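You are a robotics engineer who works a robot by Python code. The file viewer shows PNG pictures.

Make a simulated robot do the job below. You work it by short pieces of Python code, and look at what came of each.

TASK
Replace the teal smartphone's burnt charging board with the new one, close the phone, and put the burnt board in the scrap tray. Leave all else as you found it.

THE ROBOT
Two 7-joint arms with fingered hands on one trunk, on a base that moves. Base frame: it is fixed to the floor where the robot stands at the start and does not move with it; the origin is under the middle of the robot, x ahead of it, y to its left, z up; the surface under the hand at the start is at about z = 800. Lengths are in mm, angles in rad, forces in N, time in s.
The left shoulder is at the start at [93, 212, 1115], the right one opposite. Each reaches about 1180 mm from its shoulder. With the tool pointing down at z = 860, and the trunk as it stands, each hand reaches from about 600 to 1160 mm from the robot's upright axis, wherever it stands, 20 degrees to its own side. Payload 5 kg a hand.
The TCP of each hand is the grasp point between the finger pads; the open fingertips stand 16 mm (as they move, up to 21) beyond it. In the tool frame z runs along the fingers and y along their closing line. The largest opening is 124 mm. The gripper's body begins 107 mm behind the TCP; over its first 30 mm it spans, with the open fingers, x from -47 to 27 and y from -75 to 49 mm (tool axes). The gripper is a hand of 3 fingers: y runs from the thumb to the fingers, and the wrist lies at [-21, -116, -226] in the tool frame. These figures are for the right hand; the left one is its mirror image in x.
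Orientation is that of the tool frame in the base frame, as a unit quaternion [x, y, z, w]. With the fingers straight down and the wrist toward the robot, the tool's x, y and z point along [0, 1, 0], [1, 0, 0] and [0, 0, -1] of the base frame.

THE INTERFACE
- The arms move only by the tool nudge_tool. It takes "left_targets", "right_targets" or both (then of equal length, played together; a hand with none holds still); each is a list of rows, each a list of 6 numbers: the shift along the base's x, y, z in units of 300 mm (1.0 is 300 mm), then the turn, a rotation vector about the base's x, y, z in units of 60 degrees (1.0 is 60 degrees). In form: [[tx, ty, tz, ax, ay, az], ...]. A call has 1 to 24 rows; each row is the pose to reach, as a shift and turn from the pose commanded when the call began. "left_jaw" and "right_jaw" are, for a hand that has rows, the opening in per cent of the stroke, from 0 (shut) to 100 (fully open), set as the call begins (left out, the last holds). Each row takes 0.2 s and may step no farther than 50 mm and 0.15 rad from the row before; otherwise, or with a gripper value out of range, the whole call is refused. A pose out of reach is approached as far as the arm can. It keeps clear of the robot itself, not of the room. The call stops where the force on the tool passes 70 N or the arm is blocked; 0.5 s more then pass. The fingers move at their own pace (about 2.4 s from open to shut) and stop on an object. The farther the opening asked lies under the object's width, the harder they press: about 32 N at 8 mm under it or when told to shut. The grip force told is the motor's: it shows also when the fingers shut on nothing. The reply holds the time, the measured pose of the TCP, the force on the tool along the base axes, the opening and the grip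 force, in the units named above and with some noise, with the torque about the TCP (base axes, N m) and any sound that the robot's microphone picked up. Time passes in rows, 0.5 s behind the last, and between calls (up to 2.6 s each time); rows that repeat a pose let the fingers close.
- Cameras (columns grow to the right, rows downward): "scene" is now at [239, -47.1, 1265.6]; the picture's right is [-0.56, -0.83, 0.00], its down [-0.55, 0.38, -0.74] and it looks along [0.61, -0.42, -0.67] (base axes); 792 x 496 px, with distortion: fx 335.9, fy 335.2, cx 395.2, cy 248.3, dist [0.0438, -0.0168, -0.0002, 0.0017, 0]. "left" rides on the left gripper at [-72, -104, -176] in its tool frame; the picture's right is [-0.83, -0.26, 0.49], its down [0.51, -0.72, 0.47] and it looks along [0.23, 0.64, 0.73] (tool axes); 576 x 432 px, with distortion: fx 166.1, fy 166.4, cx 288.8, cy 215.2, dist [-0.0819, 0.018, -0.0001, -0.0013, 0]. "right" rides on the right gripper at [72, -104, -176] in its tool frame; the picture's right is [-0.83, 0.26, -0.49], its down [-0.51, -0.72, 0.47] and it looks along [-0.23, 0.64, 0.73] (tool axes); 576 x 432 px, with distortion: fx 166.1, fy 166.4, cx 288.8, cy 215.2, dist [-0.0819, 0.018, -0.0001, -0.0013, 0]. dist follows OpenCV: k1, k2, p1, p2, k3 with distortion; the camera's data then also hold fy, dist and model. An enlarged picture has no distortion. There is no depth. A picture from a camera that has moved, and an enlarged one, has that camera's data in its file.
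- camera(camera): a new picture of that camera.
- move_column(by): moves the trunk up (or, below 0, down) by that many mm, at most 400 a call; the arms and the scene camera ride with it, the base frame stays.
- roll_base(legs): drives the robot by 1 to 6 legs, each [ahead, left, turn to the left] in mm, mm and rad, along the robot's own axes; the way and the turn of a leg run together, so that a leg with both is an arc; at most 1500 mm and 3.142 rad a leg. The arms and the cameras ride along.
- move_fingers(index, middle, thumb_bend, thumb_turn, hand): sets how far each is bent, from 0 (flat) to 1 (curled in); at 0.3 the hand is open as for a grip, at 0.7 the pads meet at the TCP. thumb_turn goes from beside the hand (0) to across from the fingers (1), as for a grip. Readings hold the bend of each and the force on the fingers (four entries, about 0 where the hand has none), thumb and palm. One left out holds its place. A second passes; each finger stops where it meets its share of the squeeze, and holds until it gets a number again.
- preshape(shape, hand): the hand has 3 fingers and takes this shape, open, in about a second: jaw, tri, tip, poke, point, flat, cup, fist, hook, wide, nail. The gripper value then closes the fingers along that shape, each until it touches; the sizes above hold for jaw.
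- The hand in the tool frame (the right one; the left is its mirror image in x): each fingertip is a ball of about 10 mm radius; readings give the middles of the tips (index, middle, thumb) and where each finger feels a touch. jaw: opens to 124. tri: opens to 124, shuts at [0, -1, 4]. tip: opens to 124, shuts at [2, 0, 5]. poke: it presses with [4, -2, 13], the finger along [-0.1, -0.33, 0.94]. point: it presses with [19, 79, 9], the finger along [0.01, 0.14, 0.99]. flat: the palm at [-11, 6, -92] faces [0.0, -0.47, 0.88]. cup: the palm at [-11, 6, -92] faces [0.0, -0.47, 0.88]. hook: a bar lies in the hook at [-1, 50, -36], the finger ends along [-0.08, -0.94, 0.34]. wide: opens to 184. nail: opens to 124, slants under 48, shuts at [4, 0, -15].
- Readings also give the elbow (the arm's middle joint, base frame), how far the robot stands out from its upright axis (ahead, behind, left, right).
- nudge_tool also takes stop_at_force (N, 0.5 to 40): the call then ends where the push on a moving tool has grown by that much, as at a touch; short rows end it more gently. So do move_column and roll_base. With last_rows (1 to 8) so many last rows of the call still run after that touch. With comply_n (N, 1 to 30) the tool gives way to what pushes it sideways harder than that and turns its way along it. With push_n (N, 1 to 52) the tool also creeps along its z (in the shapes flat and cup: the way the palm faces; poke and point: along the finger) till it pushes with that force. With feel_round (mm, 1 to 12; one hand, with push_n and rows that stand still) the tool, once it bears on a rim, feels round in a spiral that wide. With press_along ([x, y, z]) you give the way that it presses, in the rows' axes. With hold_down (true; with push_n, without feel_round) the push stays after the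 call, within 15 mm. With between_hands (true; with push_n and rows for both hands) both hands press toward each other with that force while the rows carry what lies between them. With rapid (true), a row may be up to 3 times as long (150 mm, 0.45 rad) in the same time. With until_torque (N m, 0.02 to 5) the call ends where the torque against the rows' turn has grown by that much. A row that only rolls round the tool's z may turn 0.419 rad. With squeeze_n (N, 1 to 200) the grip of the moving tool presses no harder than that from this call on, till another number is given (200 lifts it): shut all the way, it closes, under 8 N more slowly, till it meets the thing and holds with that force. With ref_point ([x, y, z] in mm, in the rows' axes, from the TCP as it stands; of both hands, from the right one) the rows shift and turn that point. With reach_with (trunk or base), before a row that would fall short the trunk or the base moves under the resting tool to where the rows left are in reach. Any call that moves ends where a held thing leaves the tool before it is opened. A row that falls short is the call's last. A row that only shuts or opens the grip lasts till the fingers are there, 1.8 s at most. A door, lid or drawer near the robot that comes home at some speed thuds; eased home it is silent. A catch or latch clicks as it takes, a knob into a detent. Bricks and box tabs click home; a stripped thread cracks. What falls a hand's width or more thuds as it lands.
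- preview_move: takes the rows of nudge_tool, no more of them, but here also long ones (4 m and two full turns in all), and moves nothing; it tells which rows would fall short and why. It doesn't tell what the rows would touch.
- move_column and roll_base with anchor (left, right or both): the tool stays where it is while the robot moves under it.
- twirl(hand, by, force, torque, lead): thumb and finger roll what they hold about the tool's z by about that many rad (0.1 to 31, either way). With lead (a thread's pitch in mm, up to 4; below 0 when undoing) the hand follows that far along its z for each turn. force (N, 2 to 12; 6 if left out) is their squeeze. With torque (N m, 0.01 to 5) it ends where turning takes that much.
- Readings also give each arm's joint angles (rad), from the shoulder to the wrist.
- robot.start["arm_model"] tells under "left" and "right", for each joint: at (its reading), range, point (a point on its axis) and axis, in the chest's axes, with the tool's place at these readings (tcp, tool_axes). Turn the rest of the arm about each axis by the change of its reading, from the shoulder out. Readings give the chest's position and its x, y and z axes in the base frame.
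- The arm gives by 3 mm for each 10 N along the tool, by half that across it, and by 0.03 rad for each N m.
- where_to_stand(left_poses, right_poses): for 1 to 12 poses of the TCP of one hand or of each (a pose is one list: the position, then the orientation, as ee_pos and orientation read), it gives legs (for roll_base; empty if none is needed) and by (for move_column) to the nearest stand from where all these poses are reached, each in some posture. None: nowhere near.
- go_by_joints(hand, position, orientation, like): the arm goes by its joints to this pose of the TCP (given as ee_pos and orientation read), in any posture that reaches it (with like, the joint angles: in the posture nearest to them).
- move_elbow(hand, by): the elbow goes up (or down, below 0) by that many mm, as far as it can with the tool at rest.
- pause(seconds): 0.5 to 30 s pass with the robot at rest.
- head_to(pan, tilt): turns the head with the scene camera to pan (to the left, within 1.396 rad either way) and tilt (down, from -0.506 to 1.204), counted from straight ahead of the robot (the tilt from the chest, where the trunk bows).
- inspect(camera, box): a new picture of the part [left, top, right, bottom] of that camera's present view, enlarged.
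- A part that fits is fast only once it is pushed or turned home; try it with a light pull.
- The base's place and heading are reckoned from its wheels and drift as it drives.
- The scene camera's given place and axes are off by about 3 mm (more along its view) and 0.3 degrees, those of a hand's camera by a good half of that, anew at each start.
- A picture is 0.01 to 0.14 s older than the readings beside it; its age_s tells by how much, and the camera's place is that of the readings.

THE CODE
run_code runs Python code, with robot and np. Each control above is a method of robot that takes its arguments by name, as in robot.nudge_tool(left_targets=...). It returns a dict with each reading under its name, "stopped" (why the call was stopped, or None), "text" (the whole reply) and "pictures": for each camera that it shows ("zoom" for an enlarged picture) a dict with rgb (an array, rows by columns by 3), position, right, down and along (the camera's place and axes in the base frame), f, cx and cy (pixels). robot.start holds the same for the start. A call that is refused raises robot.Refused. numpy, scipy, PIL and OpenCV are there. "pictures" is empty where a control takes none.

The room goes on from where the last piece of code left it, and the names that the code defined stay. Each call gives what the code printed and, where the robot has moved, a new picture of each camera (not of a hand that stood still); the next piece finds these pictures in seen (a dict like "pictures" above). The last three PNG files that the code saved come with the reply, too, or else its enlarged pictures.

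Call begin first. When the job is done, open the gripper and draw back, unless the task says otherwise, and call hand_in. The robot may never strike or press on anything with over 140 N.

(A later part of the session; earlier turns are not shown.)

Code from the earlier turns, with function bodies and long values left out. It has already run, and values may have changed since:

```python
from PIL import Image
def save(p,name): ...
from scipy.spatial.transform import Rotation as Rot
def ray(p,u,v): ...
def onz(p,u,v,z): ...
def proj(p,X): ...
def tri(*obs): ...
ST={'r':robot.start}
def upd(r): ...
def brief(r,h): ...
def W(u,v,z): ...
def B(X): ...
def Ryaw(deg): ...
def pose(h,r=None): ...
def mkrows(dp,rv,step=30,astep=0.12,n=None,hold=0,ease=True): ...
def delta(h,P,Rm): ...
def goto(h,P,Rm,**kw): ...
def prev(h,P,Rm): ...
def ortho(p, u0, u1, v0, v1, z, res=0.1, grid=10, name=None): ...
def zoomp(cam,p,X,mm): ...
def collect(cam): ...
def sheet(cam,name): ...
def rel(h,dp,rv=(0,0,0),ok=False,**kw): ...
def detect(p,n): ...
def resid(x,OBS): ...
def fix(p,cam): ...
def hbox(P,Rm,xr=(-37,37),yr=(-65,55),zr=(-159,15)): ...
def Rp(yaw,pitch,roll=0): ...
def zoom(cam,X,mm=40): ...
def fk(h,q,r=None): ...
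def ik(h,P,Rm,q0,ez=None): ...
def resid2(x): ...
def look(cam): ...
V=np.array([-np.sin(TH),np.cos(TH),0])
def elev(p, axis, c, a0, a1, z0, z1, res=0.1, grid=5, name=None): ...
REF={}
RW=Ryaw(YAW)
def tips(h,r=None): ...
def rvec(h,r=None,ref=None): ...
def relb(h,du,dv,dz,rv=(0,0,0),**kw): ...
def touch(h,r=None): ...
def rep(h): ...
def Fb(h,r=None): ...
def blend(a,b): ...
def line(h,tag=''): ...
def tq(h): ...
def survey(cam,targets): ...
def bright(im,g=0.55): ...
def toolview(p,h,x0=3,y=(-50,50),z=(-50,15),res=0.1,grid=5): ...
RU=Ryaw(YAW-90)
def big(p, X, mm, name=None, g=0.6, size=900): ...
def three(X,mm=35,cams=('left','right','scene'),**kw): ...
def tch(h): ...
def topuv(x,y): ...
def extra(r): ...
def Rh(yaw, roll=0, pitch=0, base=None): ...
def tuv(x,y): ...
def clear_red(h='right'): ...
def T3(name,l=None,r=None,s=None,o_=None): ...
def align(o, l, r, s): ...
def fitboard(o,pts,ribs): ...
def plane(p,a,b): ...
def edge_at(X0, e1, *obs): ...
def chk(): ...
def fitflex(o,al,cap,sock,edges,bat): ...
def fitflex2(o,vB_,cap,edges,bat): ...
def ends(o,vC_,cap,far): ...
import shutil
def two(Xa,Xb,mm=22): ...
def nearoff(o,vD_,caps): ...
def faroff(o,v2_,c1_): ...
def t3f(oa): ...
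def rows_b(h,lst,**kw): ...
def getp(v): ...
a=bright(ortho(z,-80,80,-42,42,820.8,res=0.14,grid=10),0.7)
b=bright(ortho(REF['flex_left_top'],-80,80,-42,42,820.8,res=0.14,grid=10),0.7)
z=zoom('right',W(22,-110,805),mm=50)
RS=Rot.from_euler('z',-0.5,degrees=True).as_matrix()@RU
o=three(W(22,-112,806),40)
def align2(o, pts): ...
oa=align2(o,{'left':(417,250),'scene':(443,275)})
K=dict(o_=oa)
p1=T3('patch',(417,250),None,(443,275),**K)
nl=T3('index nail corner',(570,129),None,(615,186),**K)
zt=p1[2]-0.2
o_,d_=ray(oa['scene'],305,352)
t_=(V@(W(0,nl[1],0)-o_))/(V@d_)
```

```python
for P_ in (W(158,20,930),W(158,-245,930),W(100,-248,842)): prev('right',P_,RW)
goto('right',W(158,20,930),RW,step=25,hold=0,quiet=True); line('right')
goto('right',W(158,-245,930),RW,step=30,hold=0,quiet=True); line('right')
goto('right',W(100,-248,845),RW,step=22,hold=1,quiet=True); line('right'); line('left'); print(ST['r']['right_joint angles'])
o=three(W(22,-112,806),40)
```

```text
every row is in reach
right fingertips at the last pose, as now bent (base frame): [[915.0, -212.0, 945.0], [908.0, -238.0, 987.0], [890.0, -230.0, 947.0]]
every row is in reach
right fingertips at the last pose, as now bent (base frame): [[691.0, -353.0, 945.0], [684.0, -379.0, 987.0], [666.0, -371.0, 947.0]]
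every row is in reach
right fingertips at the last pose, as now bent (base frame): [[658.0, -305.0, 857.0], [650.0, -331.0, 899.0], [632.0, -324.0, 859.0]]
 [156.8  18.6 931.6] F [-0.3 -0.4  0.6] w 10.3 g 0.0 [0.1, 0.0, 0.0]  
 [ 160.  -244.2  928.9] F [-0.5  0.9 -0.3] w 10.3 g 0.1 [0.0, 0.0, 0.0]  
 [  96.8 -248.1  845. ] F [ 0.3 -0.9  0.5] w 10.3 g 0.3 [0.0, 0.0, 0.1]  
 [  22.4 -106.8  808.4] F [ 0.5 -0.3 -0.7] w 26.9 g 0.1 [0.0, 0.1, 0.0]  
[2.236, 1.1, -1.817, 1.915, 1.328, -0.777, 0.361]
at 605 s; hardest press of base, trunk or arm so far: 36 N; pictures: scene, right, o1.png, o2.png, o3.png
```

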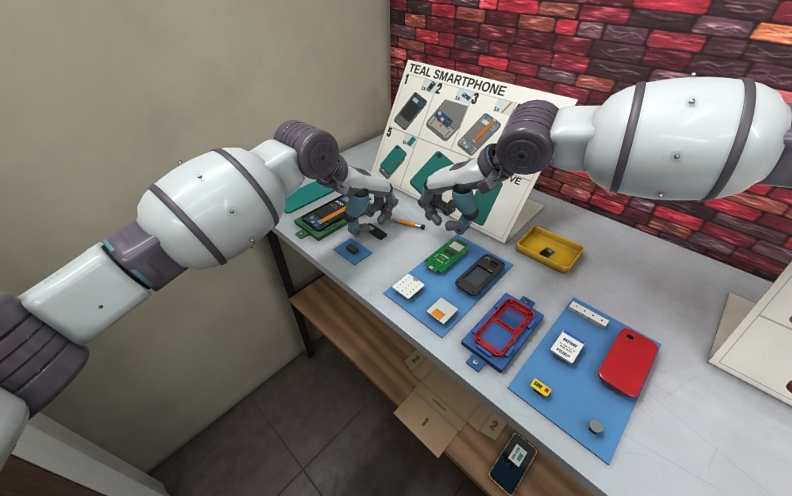

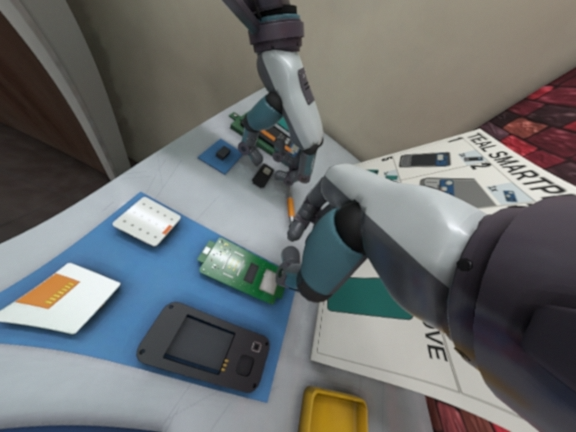

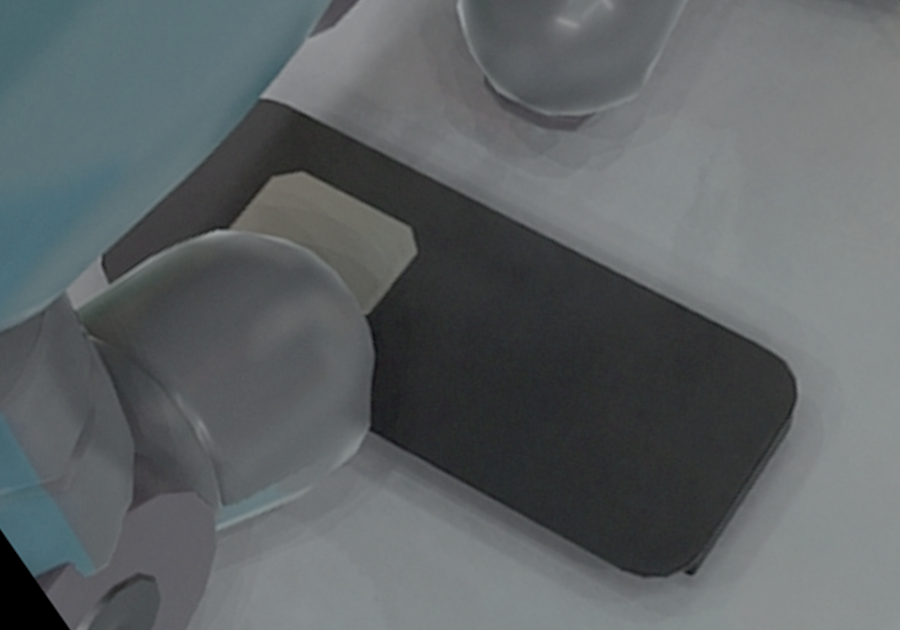

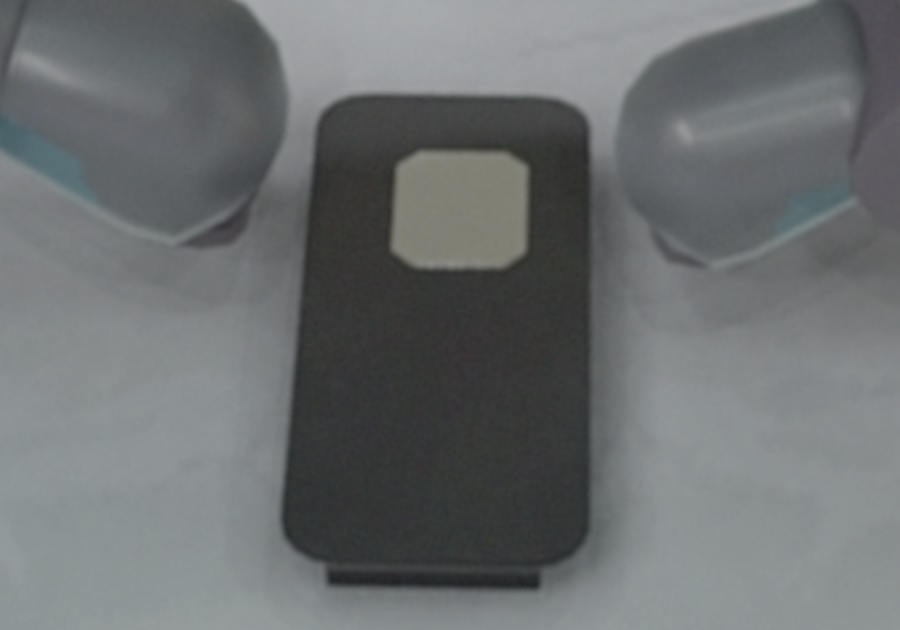

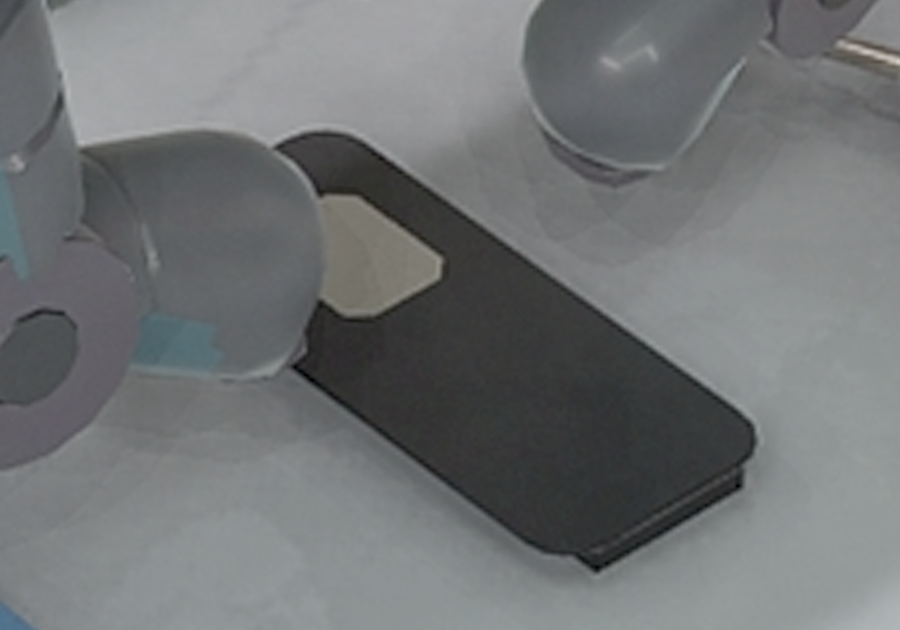

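```python
oa=align(o,(417,250),(506,267),(443,275)); K=dict(o_=oa)
p1=T3('patch',(417,250),(506,267),(443,275),**K); p2=T3('patch2',(411,227),(528,254),(440,257),**K); p3=T3('patch3',(303,171),(529,164),(357,194),**K)
T3('leg bottom',(693,573),(328,586),(597,570),**K)
nl=T3('index nail corner',(570,129),(668,260),(612,185),**K)
tn=T3('thumb nail corner',None,(232,244),(303,358),**K)
zt=p1[2]-0.3
for nm,px in (('far edge',(591,200)),('far edge',(590,500)),('near edge',(309,200)),('near edge',(284,500)),('end',(440,563)),('end',(450,96))): print(nm,B(onz(oa['right'],*px,zt)).round(1))
```

```text
patch [  26.81 -105.47  805.81] [0.0, 0.0, 0.0]
patch2 [  28.72 -103.35  805.57] [0.22, 0.08, 0.28]
patch3 [ 28.74 -91.64 806.12] [0.15, 0.33, 0.22]
leg bottom [  12.29 -142.05  802.69] [0.23, 0.38, 0.28]
index nail corner [  40.85 -112.84  813.19] [0.14, 0.06, 0.18]
thumb nail corner [   2.87 -113.71  814.95] [0.27, 0.27]
far edge [ 34.6 -95.6 805.5]
far edge [  34.  -134.9  805.5]
near edge [  8.6 -96.  805.5]
near edge [   8.2 -135.3  805.5]
end [  21.5 -142.5  805.5]
end [ 21.4 -80.3 805.5]
at 605 s; hardest press of base, trunk or arm so far: 36 N; pictures: none, as the robot has not moved
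```

```python
relb('left',-0.3,0,-7,rv=(0,-2,0),n=4,hold=1,jaw=19,quiet=True); line('left')
relb('left',0,0,-3.1,n=3,hold=2,quiet=True); line('left'); tch('left')
o=three(W(22,-112,806),30)
```

```text
[  22.2 -105.   800.1] F [-0.4 -0.3  0.1] w 23.3 g 0.0 [0.0, 0.0, 0.1]  
 [  22.7 -106.2  798.3] F [ 0.1 -0.3  0.1] w 23.3 g 0.1 [0.0, 0.1, 0.0]  
     touch None tips [[-5.9, 22.1, -15.3], [-3.3, -21.9, -16.1]] T [ 0.03 -0.06 -0.01]
at 607 s; hardest press of base, trunk or arm so far: 36 N; pictures: scene, left, o1.png, o2.png, o3.png
```

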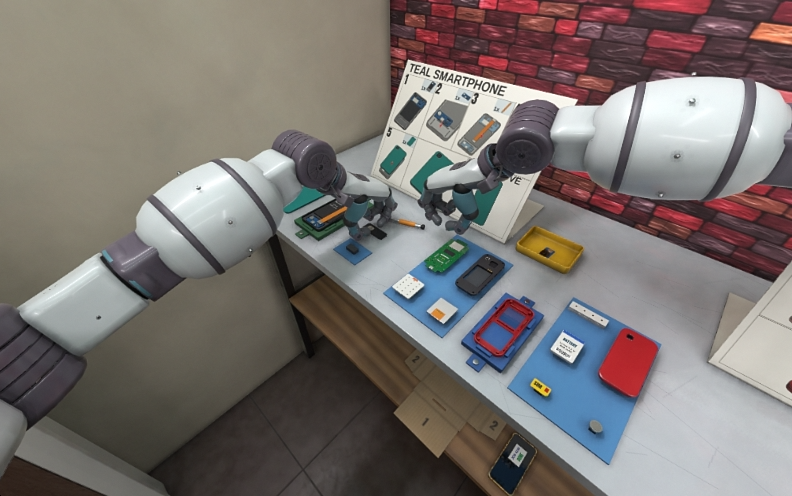

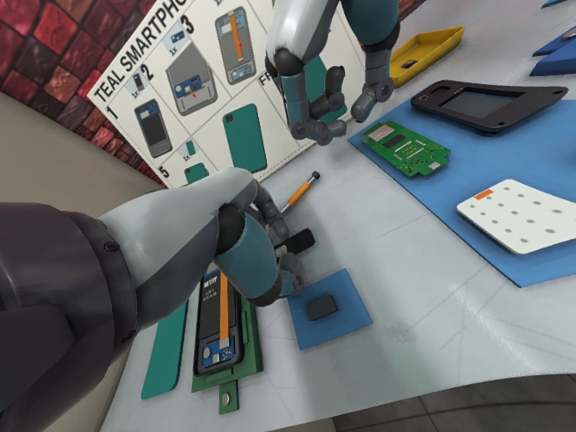

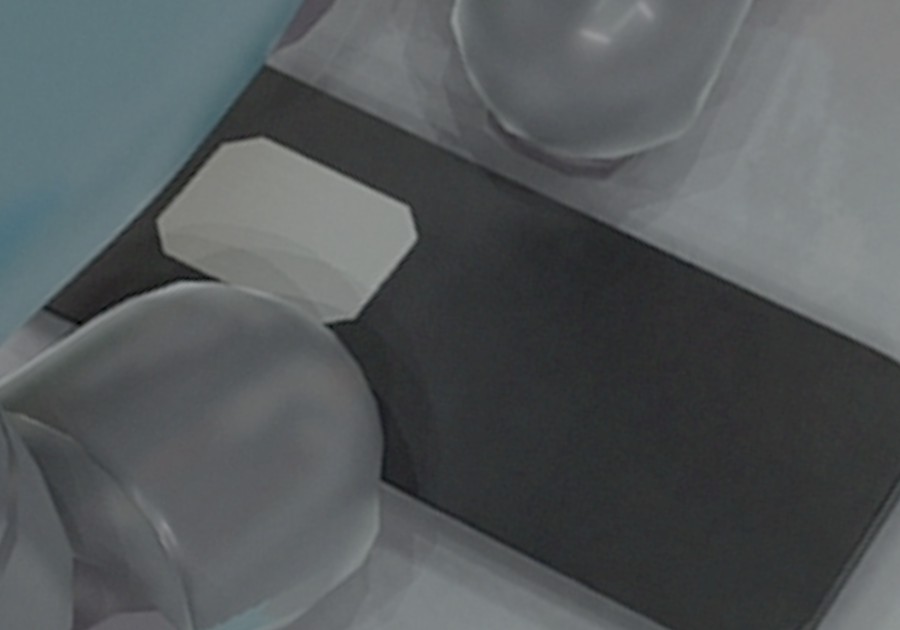

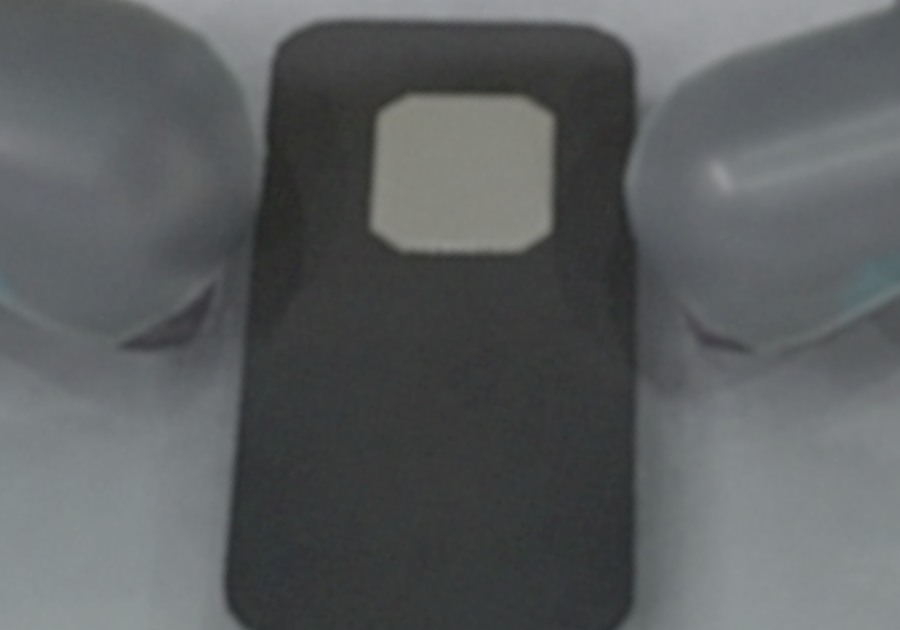

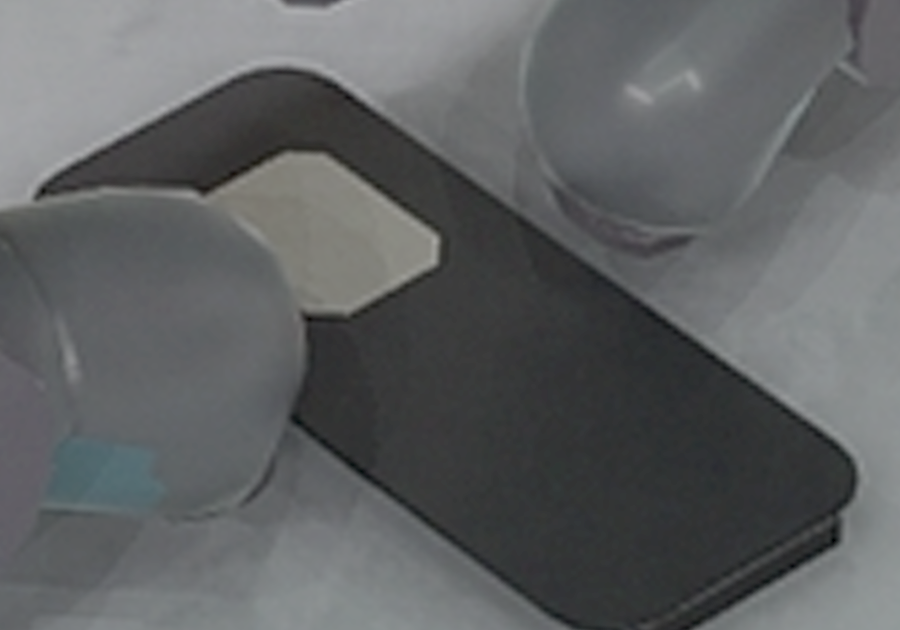

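```python
oa=align(o,(417,238),(523,251),(439,261)); K=dict(o_=oa)
p1=T3('patch',(417,238),(523,251),(439,261),**K)
nl=T3('index nail corner',(600,173),(703,345),(645,253),**K)
tn=T3('thumb nail corner',None,(188,346),(268,482),**K)
o_,d_=ray(oa['right'],188,346); t_=(V@(W(0,nl[1]-0.8,0)-o_))/(V@d_); print('thumb nail at its v',B(o_+t_*d_).round(1))
```

```text
patch [  26.59 -106.56  806.53] [0.0, 0.0, 0.0]
index nail corner [  38.71 -114.06  805.2 ] [0.27, 0.22, 0.08]
thumb nail corner [   4.36 -114.39  804.61] [0.02, 0.02]
thumb nail at its v [   4.4 -114.9  805.1]
at 607 s; hardest press of base, trunk or arm so far: 36 N; pictures: none, as the robot has not moved
```

```python
relb('left',0,0,-0.2,n=1,hold=4,jaw=0,squeeze_n=7,quiet=True); line('left'); tch('left')
ff=ST['r']['left_finger forces']
if ff[0]>2.5 and ff[4]>2.5 and ST['r']['left_gripper_width']>14:
    relb('left',0,0,7,n=3,hold=1,quiet=True); line('left'); tch('left')
o=three(W(22,-112,811),40)
```

```text
[  23.2 -106.2  798.7] F [-0.  -0.1  0.2] w 9.6 g 5.2 [0.6, 0.0, 6.4]  
     touch [[-11.4, 6.8, -7.1], None, [-3.6, -8.0, -8.4]] tips [[-5.9, 11.5, -16.1], [-2.8, -14.8, -18.1]] T [0.02 0.03 0.  ]
at 609 s; hardest press of base, trunk or arm so far: 36 N; pictures: scene, left, o1.png, o2.png, o3.png
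```

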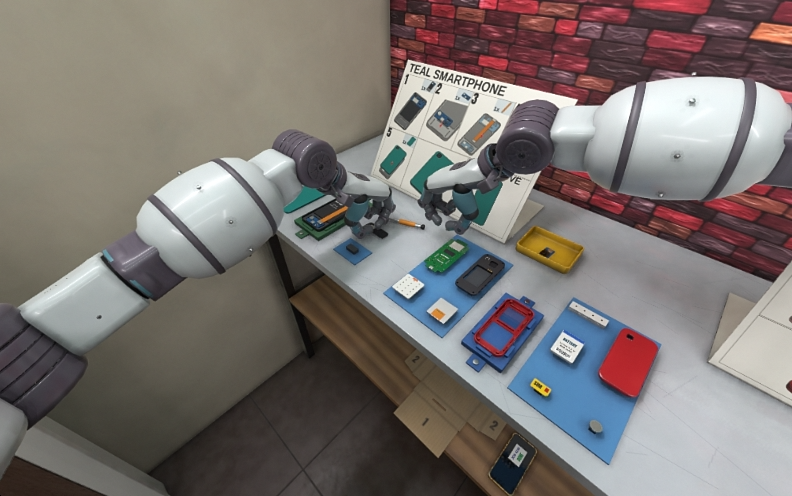

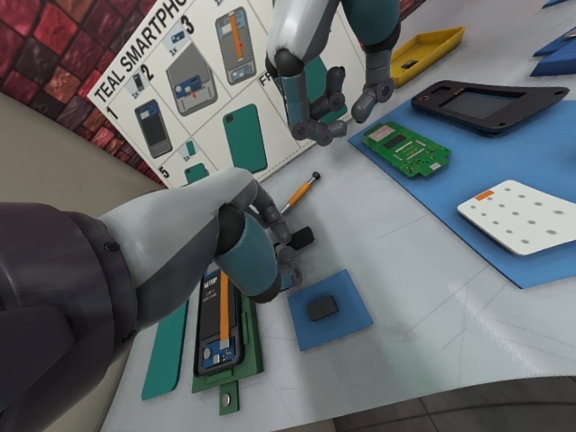

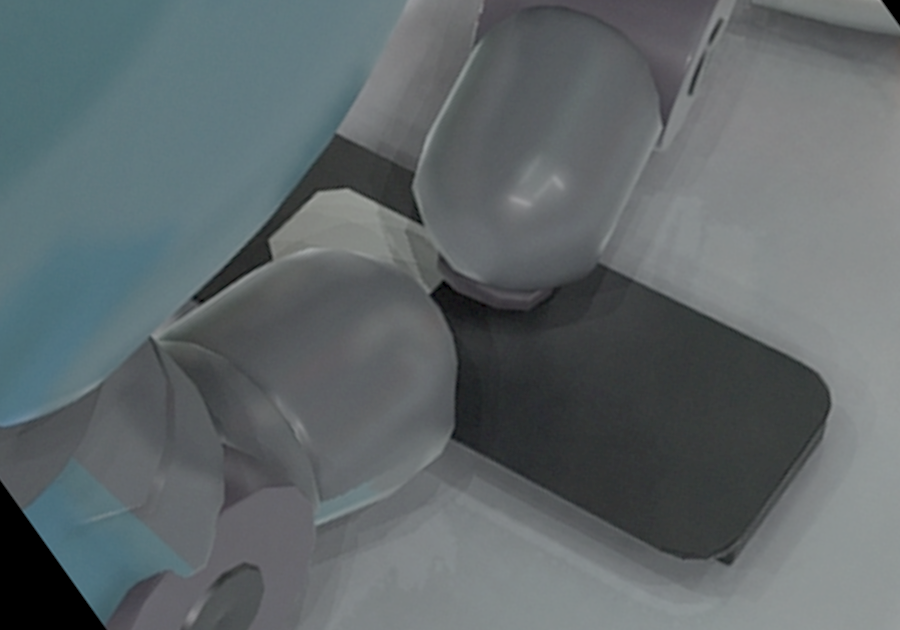

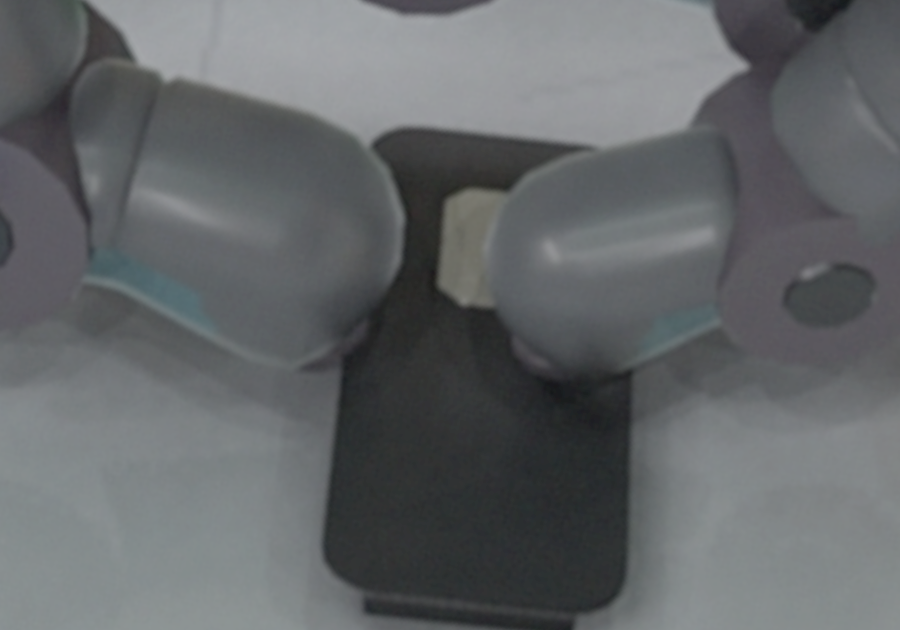

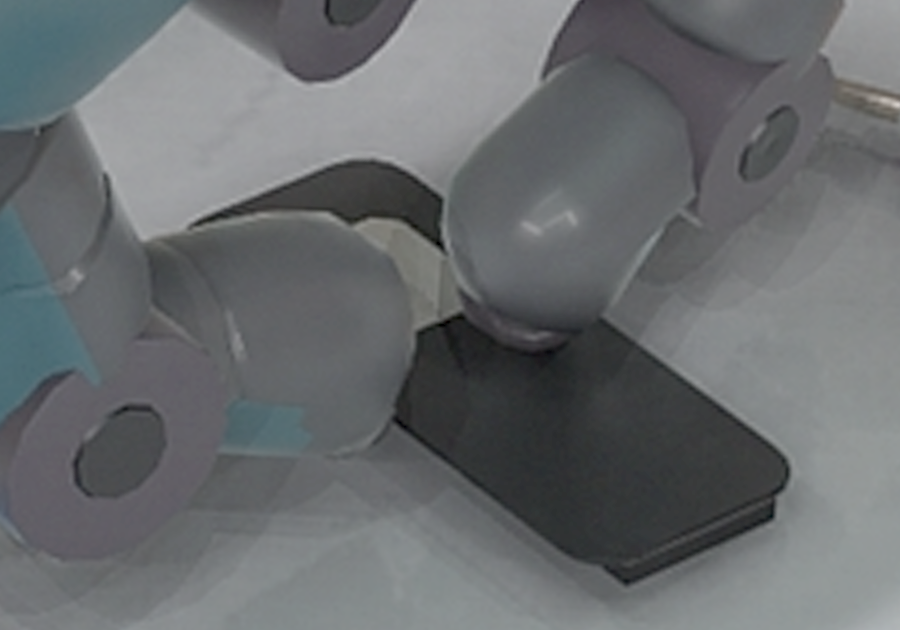

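```python
relb('left',0,0,0,n=1,hold=4,jaw=23,quiet=True); line('left'); tch('left')
o=three(W(22,-112,806),40)
```

```text
[  23.5 -104.8  798.1] F [0.  0.  0.1] w 29.6 g 0.1 [0.0, 0.0, 0.0]  
     touch None tips [[-4.0, 24.6, -15.4], [-2.8, -25.4, -17.3]] T [-0.01  0.01  0.01]
at 611 s; hardest press of base, trunk or arm so far: 36 N; pictures: scene, left, o1.png, o2.png, o3.png
```

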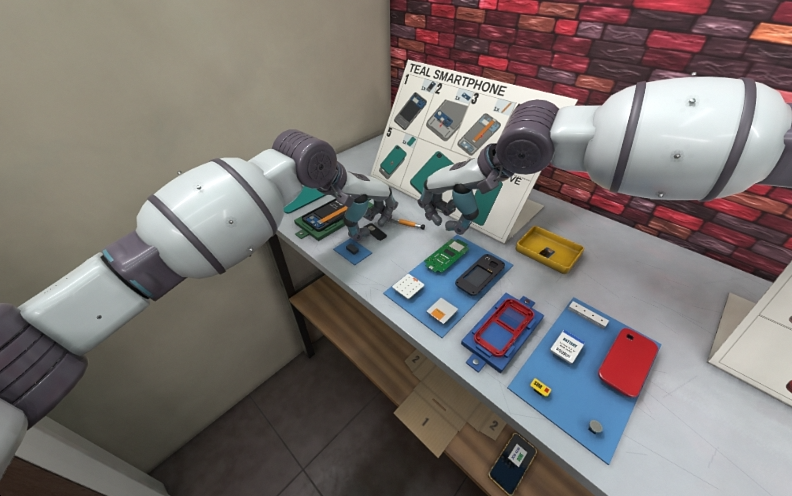

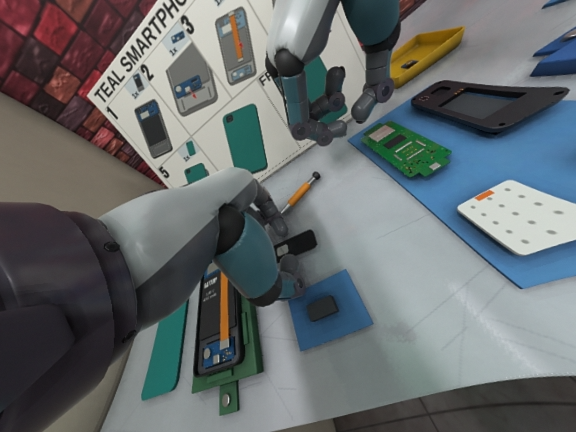

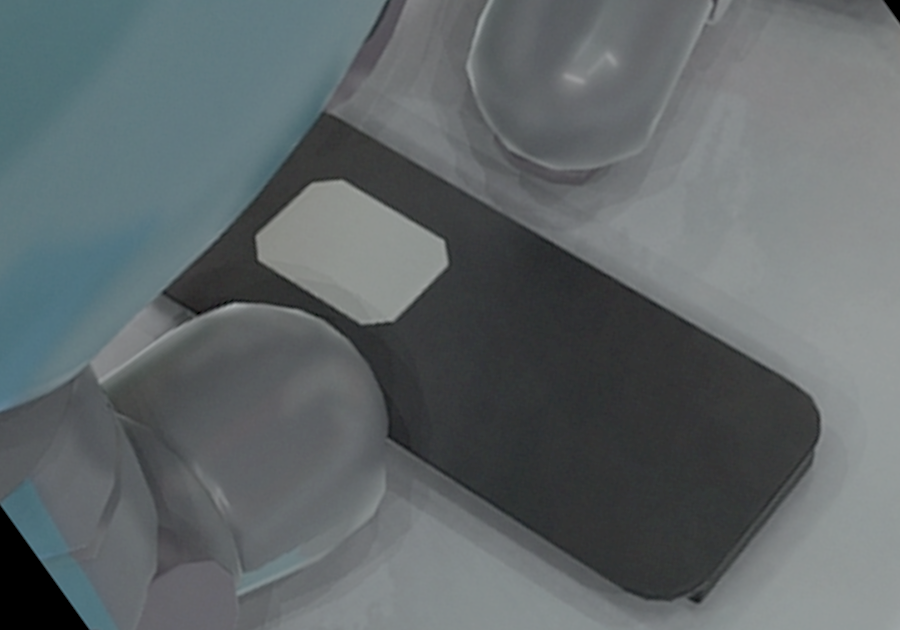

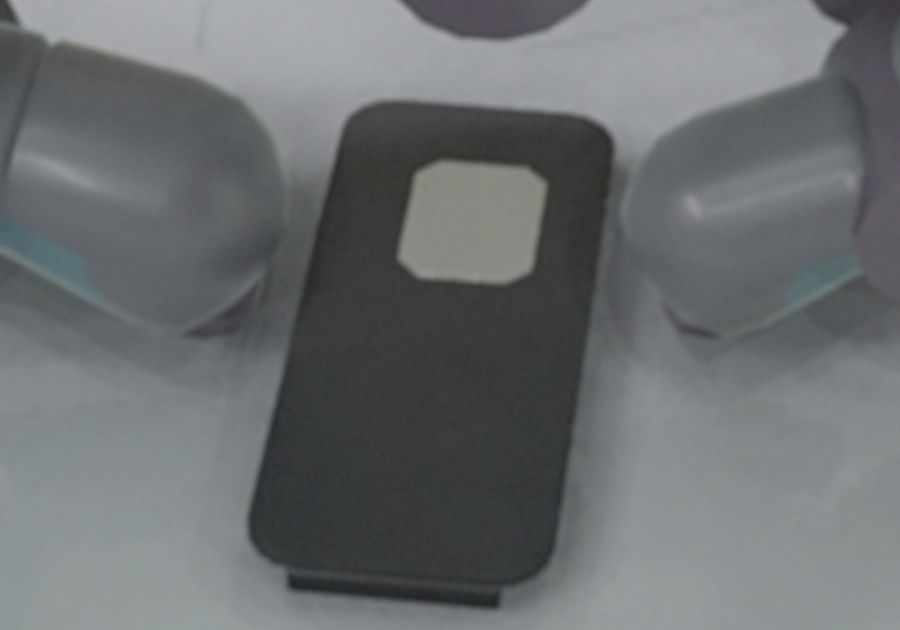

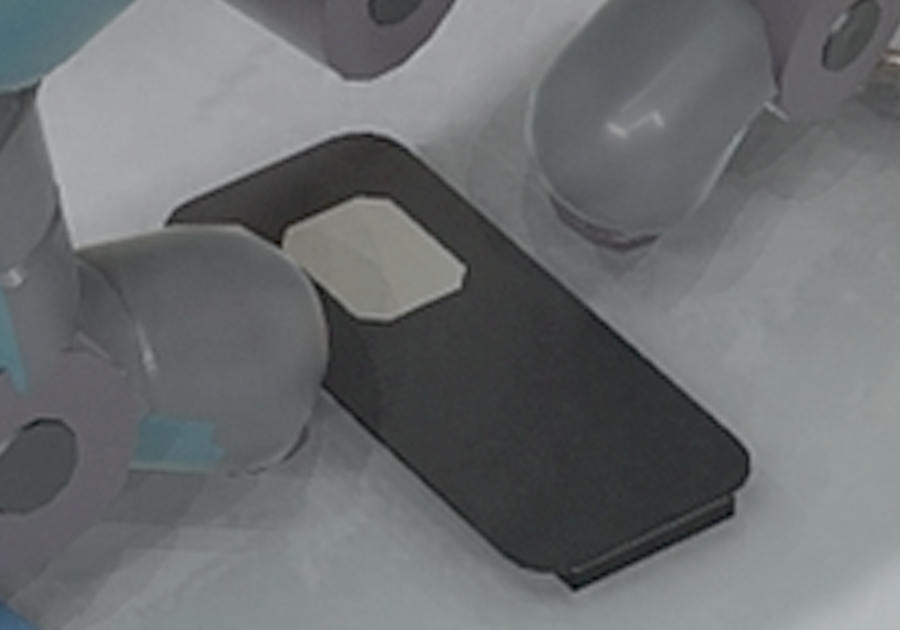

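```python
relb('left',-0.3,-1.0,-0.9,rv=(0,2.8,-2.5),n=3,hold=2,jaw=18.5,quiet=True); line('left'); tch('left')
o=three(W(22,-112,806),30,cams=('right',)); shutil.copy('o1.png','a1.png')
relb('left',0,0,0,n=1,hold=1,jaw=12,squeeze_n=6,quiet=True); line('left'); tch('left')
o=three(W(22,-112,806),30)
```

```text
[  22.8 -105.9  795.6] F [ 0.   0.1 -0. ] w 23.3 g 0.0 [0.0, 0.0, 0.0]  
     touch None tips [[-4.8, 21.2, -14.7], [-2.9, -22.9, -16.1]] T [-0.02  0.01  0.  ]
 [  22.7 -106.   795.7] F [ 0.  -0.1  0.1] w 15.6 g 4.6 [4.0, 0.0, 5.3]  
     touch [[-2.5, 11.1, -7.0], None, [-2.2, -15.0, -6.8]] tips [[-5.4, 16.8, -14.1], [-2.0, -19.0, -17.7]] T [-0.01 -0.   -0.03]
at 614 s; hardest press of base, trunk or arm so far: 36 N; pictures: scene, left, o1.png, o2.png, o3.png
```

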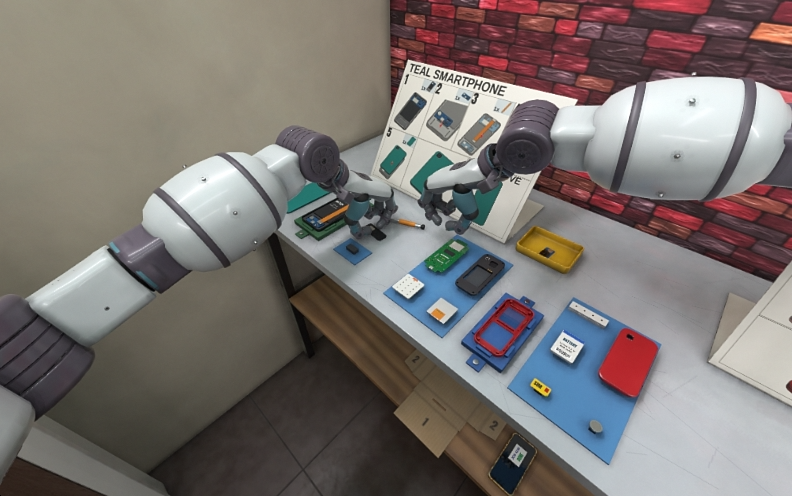

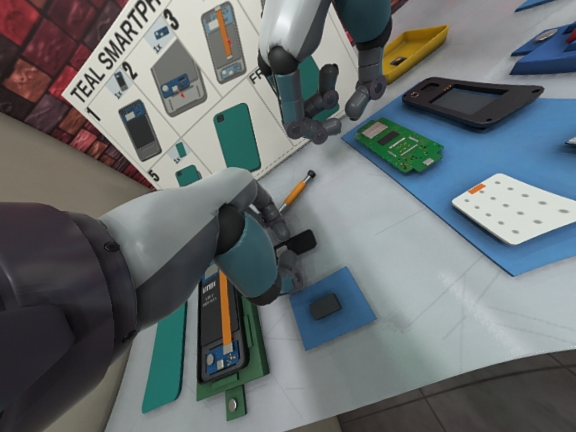

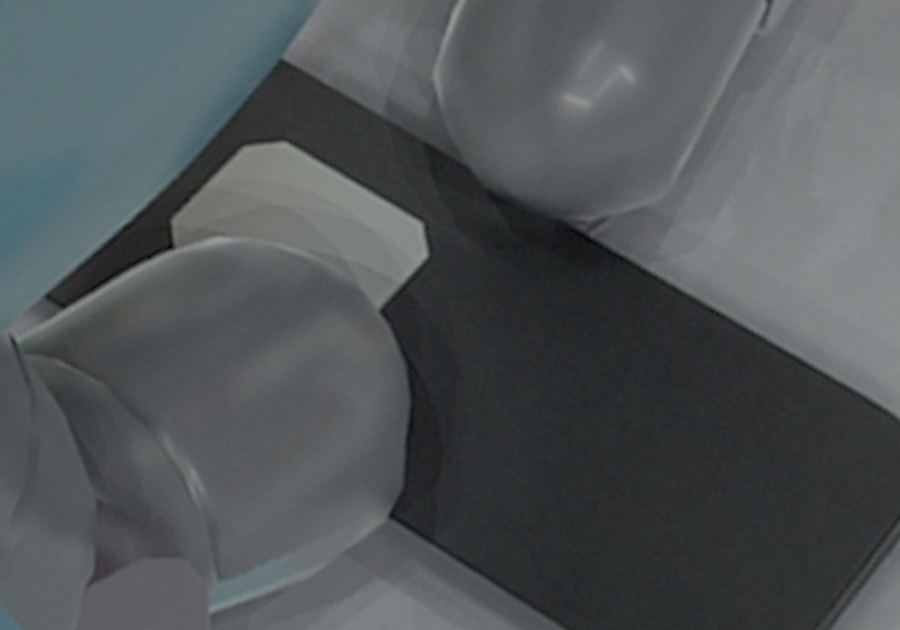

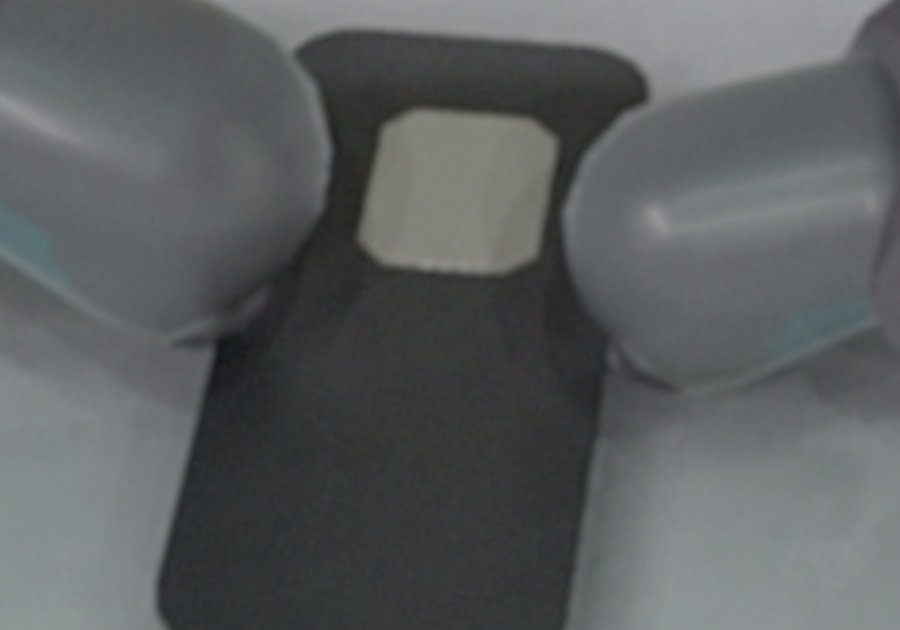

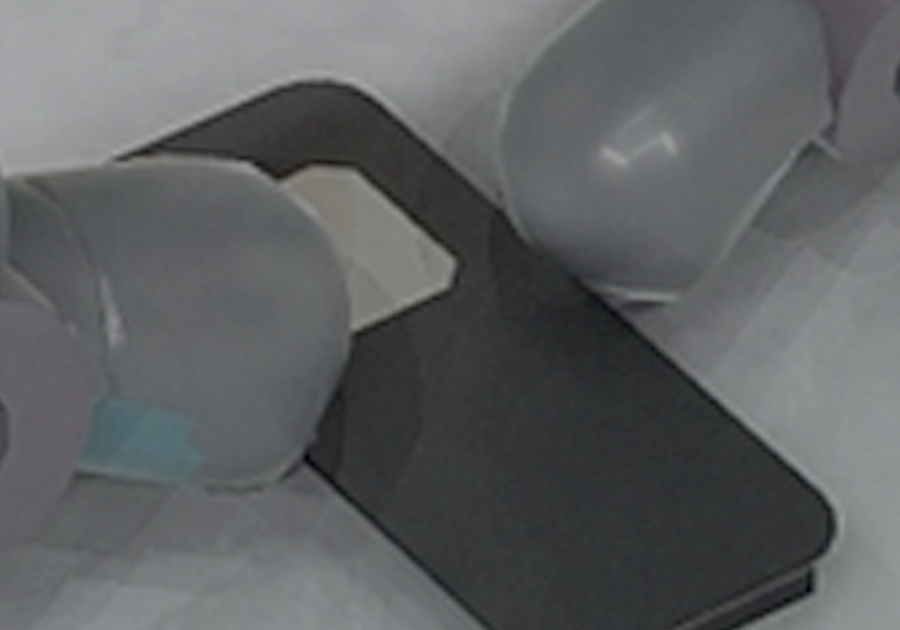

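```python
relb('left',0,0,0,n=1,hold=3,jaw=20,quiet=True); line('left'); tch('left')
o=three(W(22,-112,806),30,cams=('right',)); im1=o['right']['rgb']
relb('left',0,0,1.1,rv=(0,1.2,0),n=2,hold=2,quiet=True); line('left'); tch('left')
o=three(W(22,-112,806),30)
Image.fromarray(np.vstack([im1,o['right']['rgb']])).save('o2.png')
```

```text
[  22.8 -105.9  795.6] F [-0.  -0.2  0.2] w 25.8 g 0.0 [0.0, 0.0, 0.9]  
     touch [None, None, [-7.8, -20.0, -7.2]] tips [[-4.9, 22.4, -13.8], [-2.9, -24.8, -15.8]] T [-0.02 -0.01 -0.01]
 [  22.9 -106.1  797.7] F [ 0.1 -0.6 -0. ] w 25.3 g 0.0 [0.0, 0.0, 0.9]  
     touch [None, None, [-4.5, -18.4, -7.1]] tips [[-4.9, 22.4, -13.8], [-3.1, -23.1, -16.7]] T [-0.01  0.03  0.  ]
at 617 s; hardest press of base, trunk or arm so far: 36 N; pictures: scene, left, o1.png, o3.png, o2.png
```

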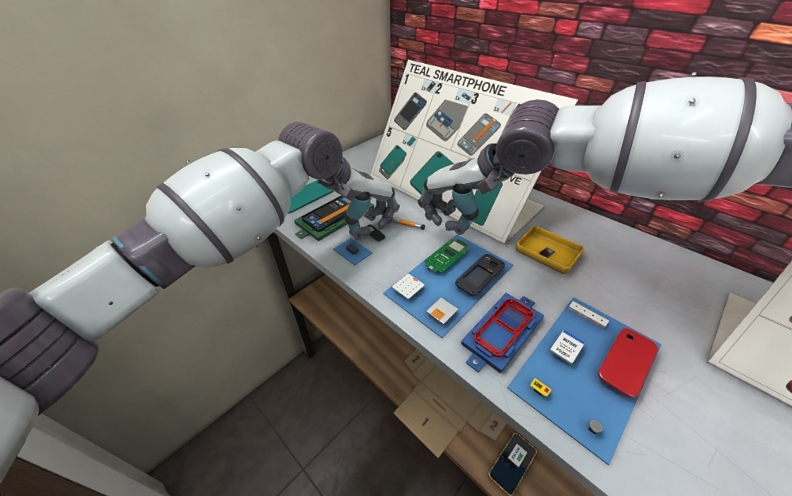

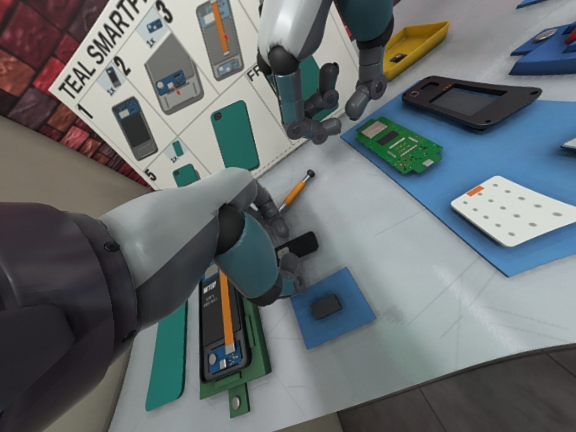

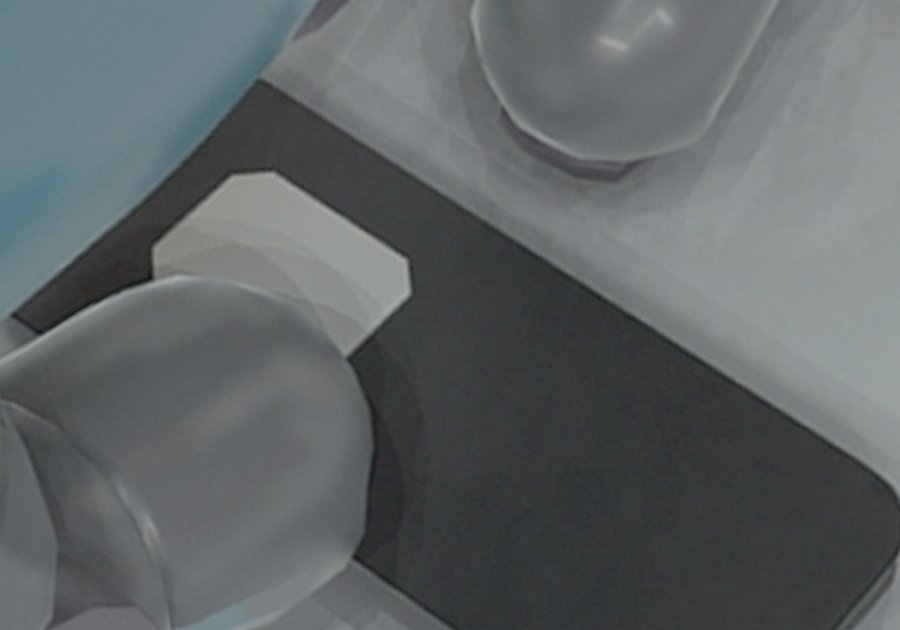

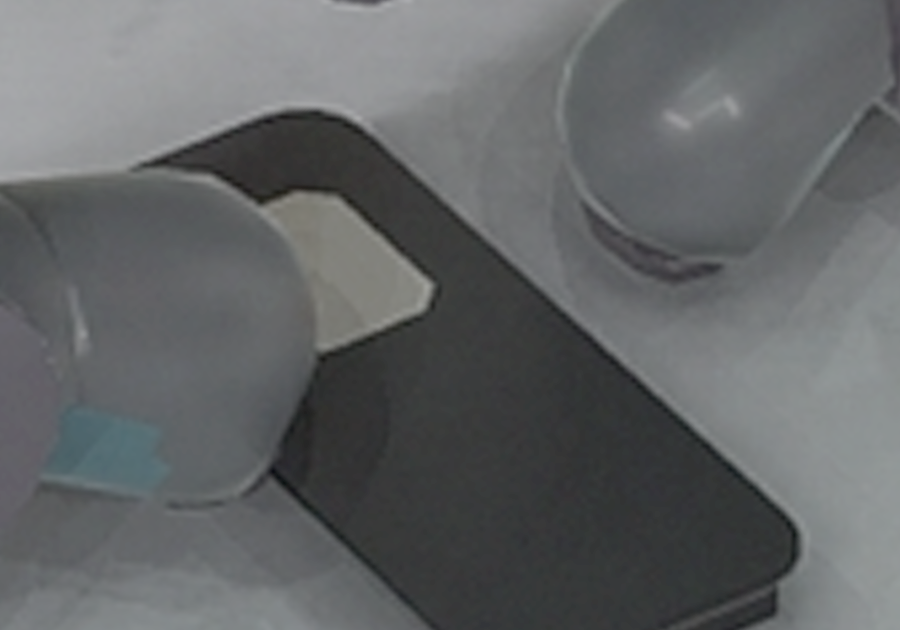

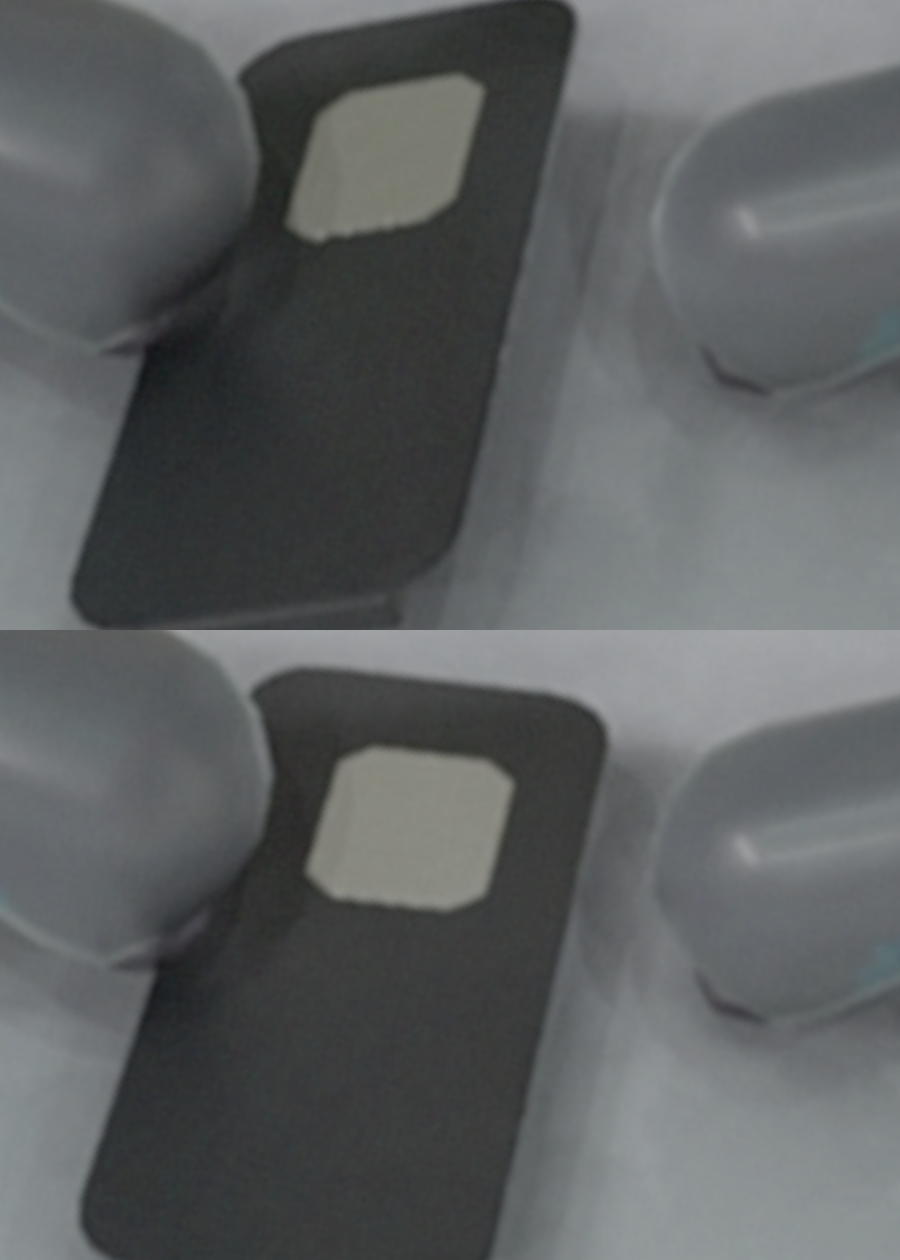

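```python
r=upd(robot.pause(seconds=3))
line('left','now'); print(tch('left'))
o=three(W(19,-113,805),45)
```

```text
now [  23.  -106.1  797.7] F [-0.  -0.1 -0. ] w 25.4 g 0.1 [0.1, 0.0, 0.8]  
     touch [None, None, [-7.5, -19.3, -6.2]] tips [[-4.9, 22.4, -13.8], [-3.9, -23.9, -15.5]] T [-0.05  0.01  0.04]
None
at 620 s; hardest press of base, trunk or arm so far: 36 N; pictures: scene, o1.png, o2.png, o3.png
```

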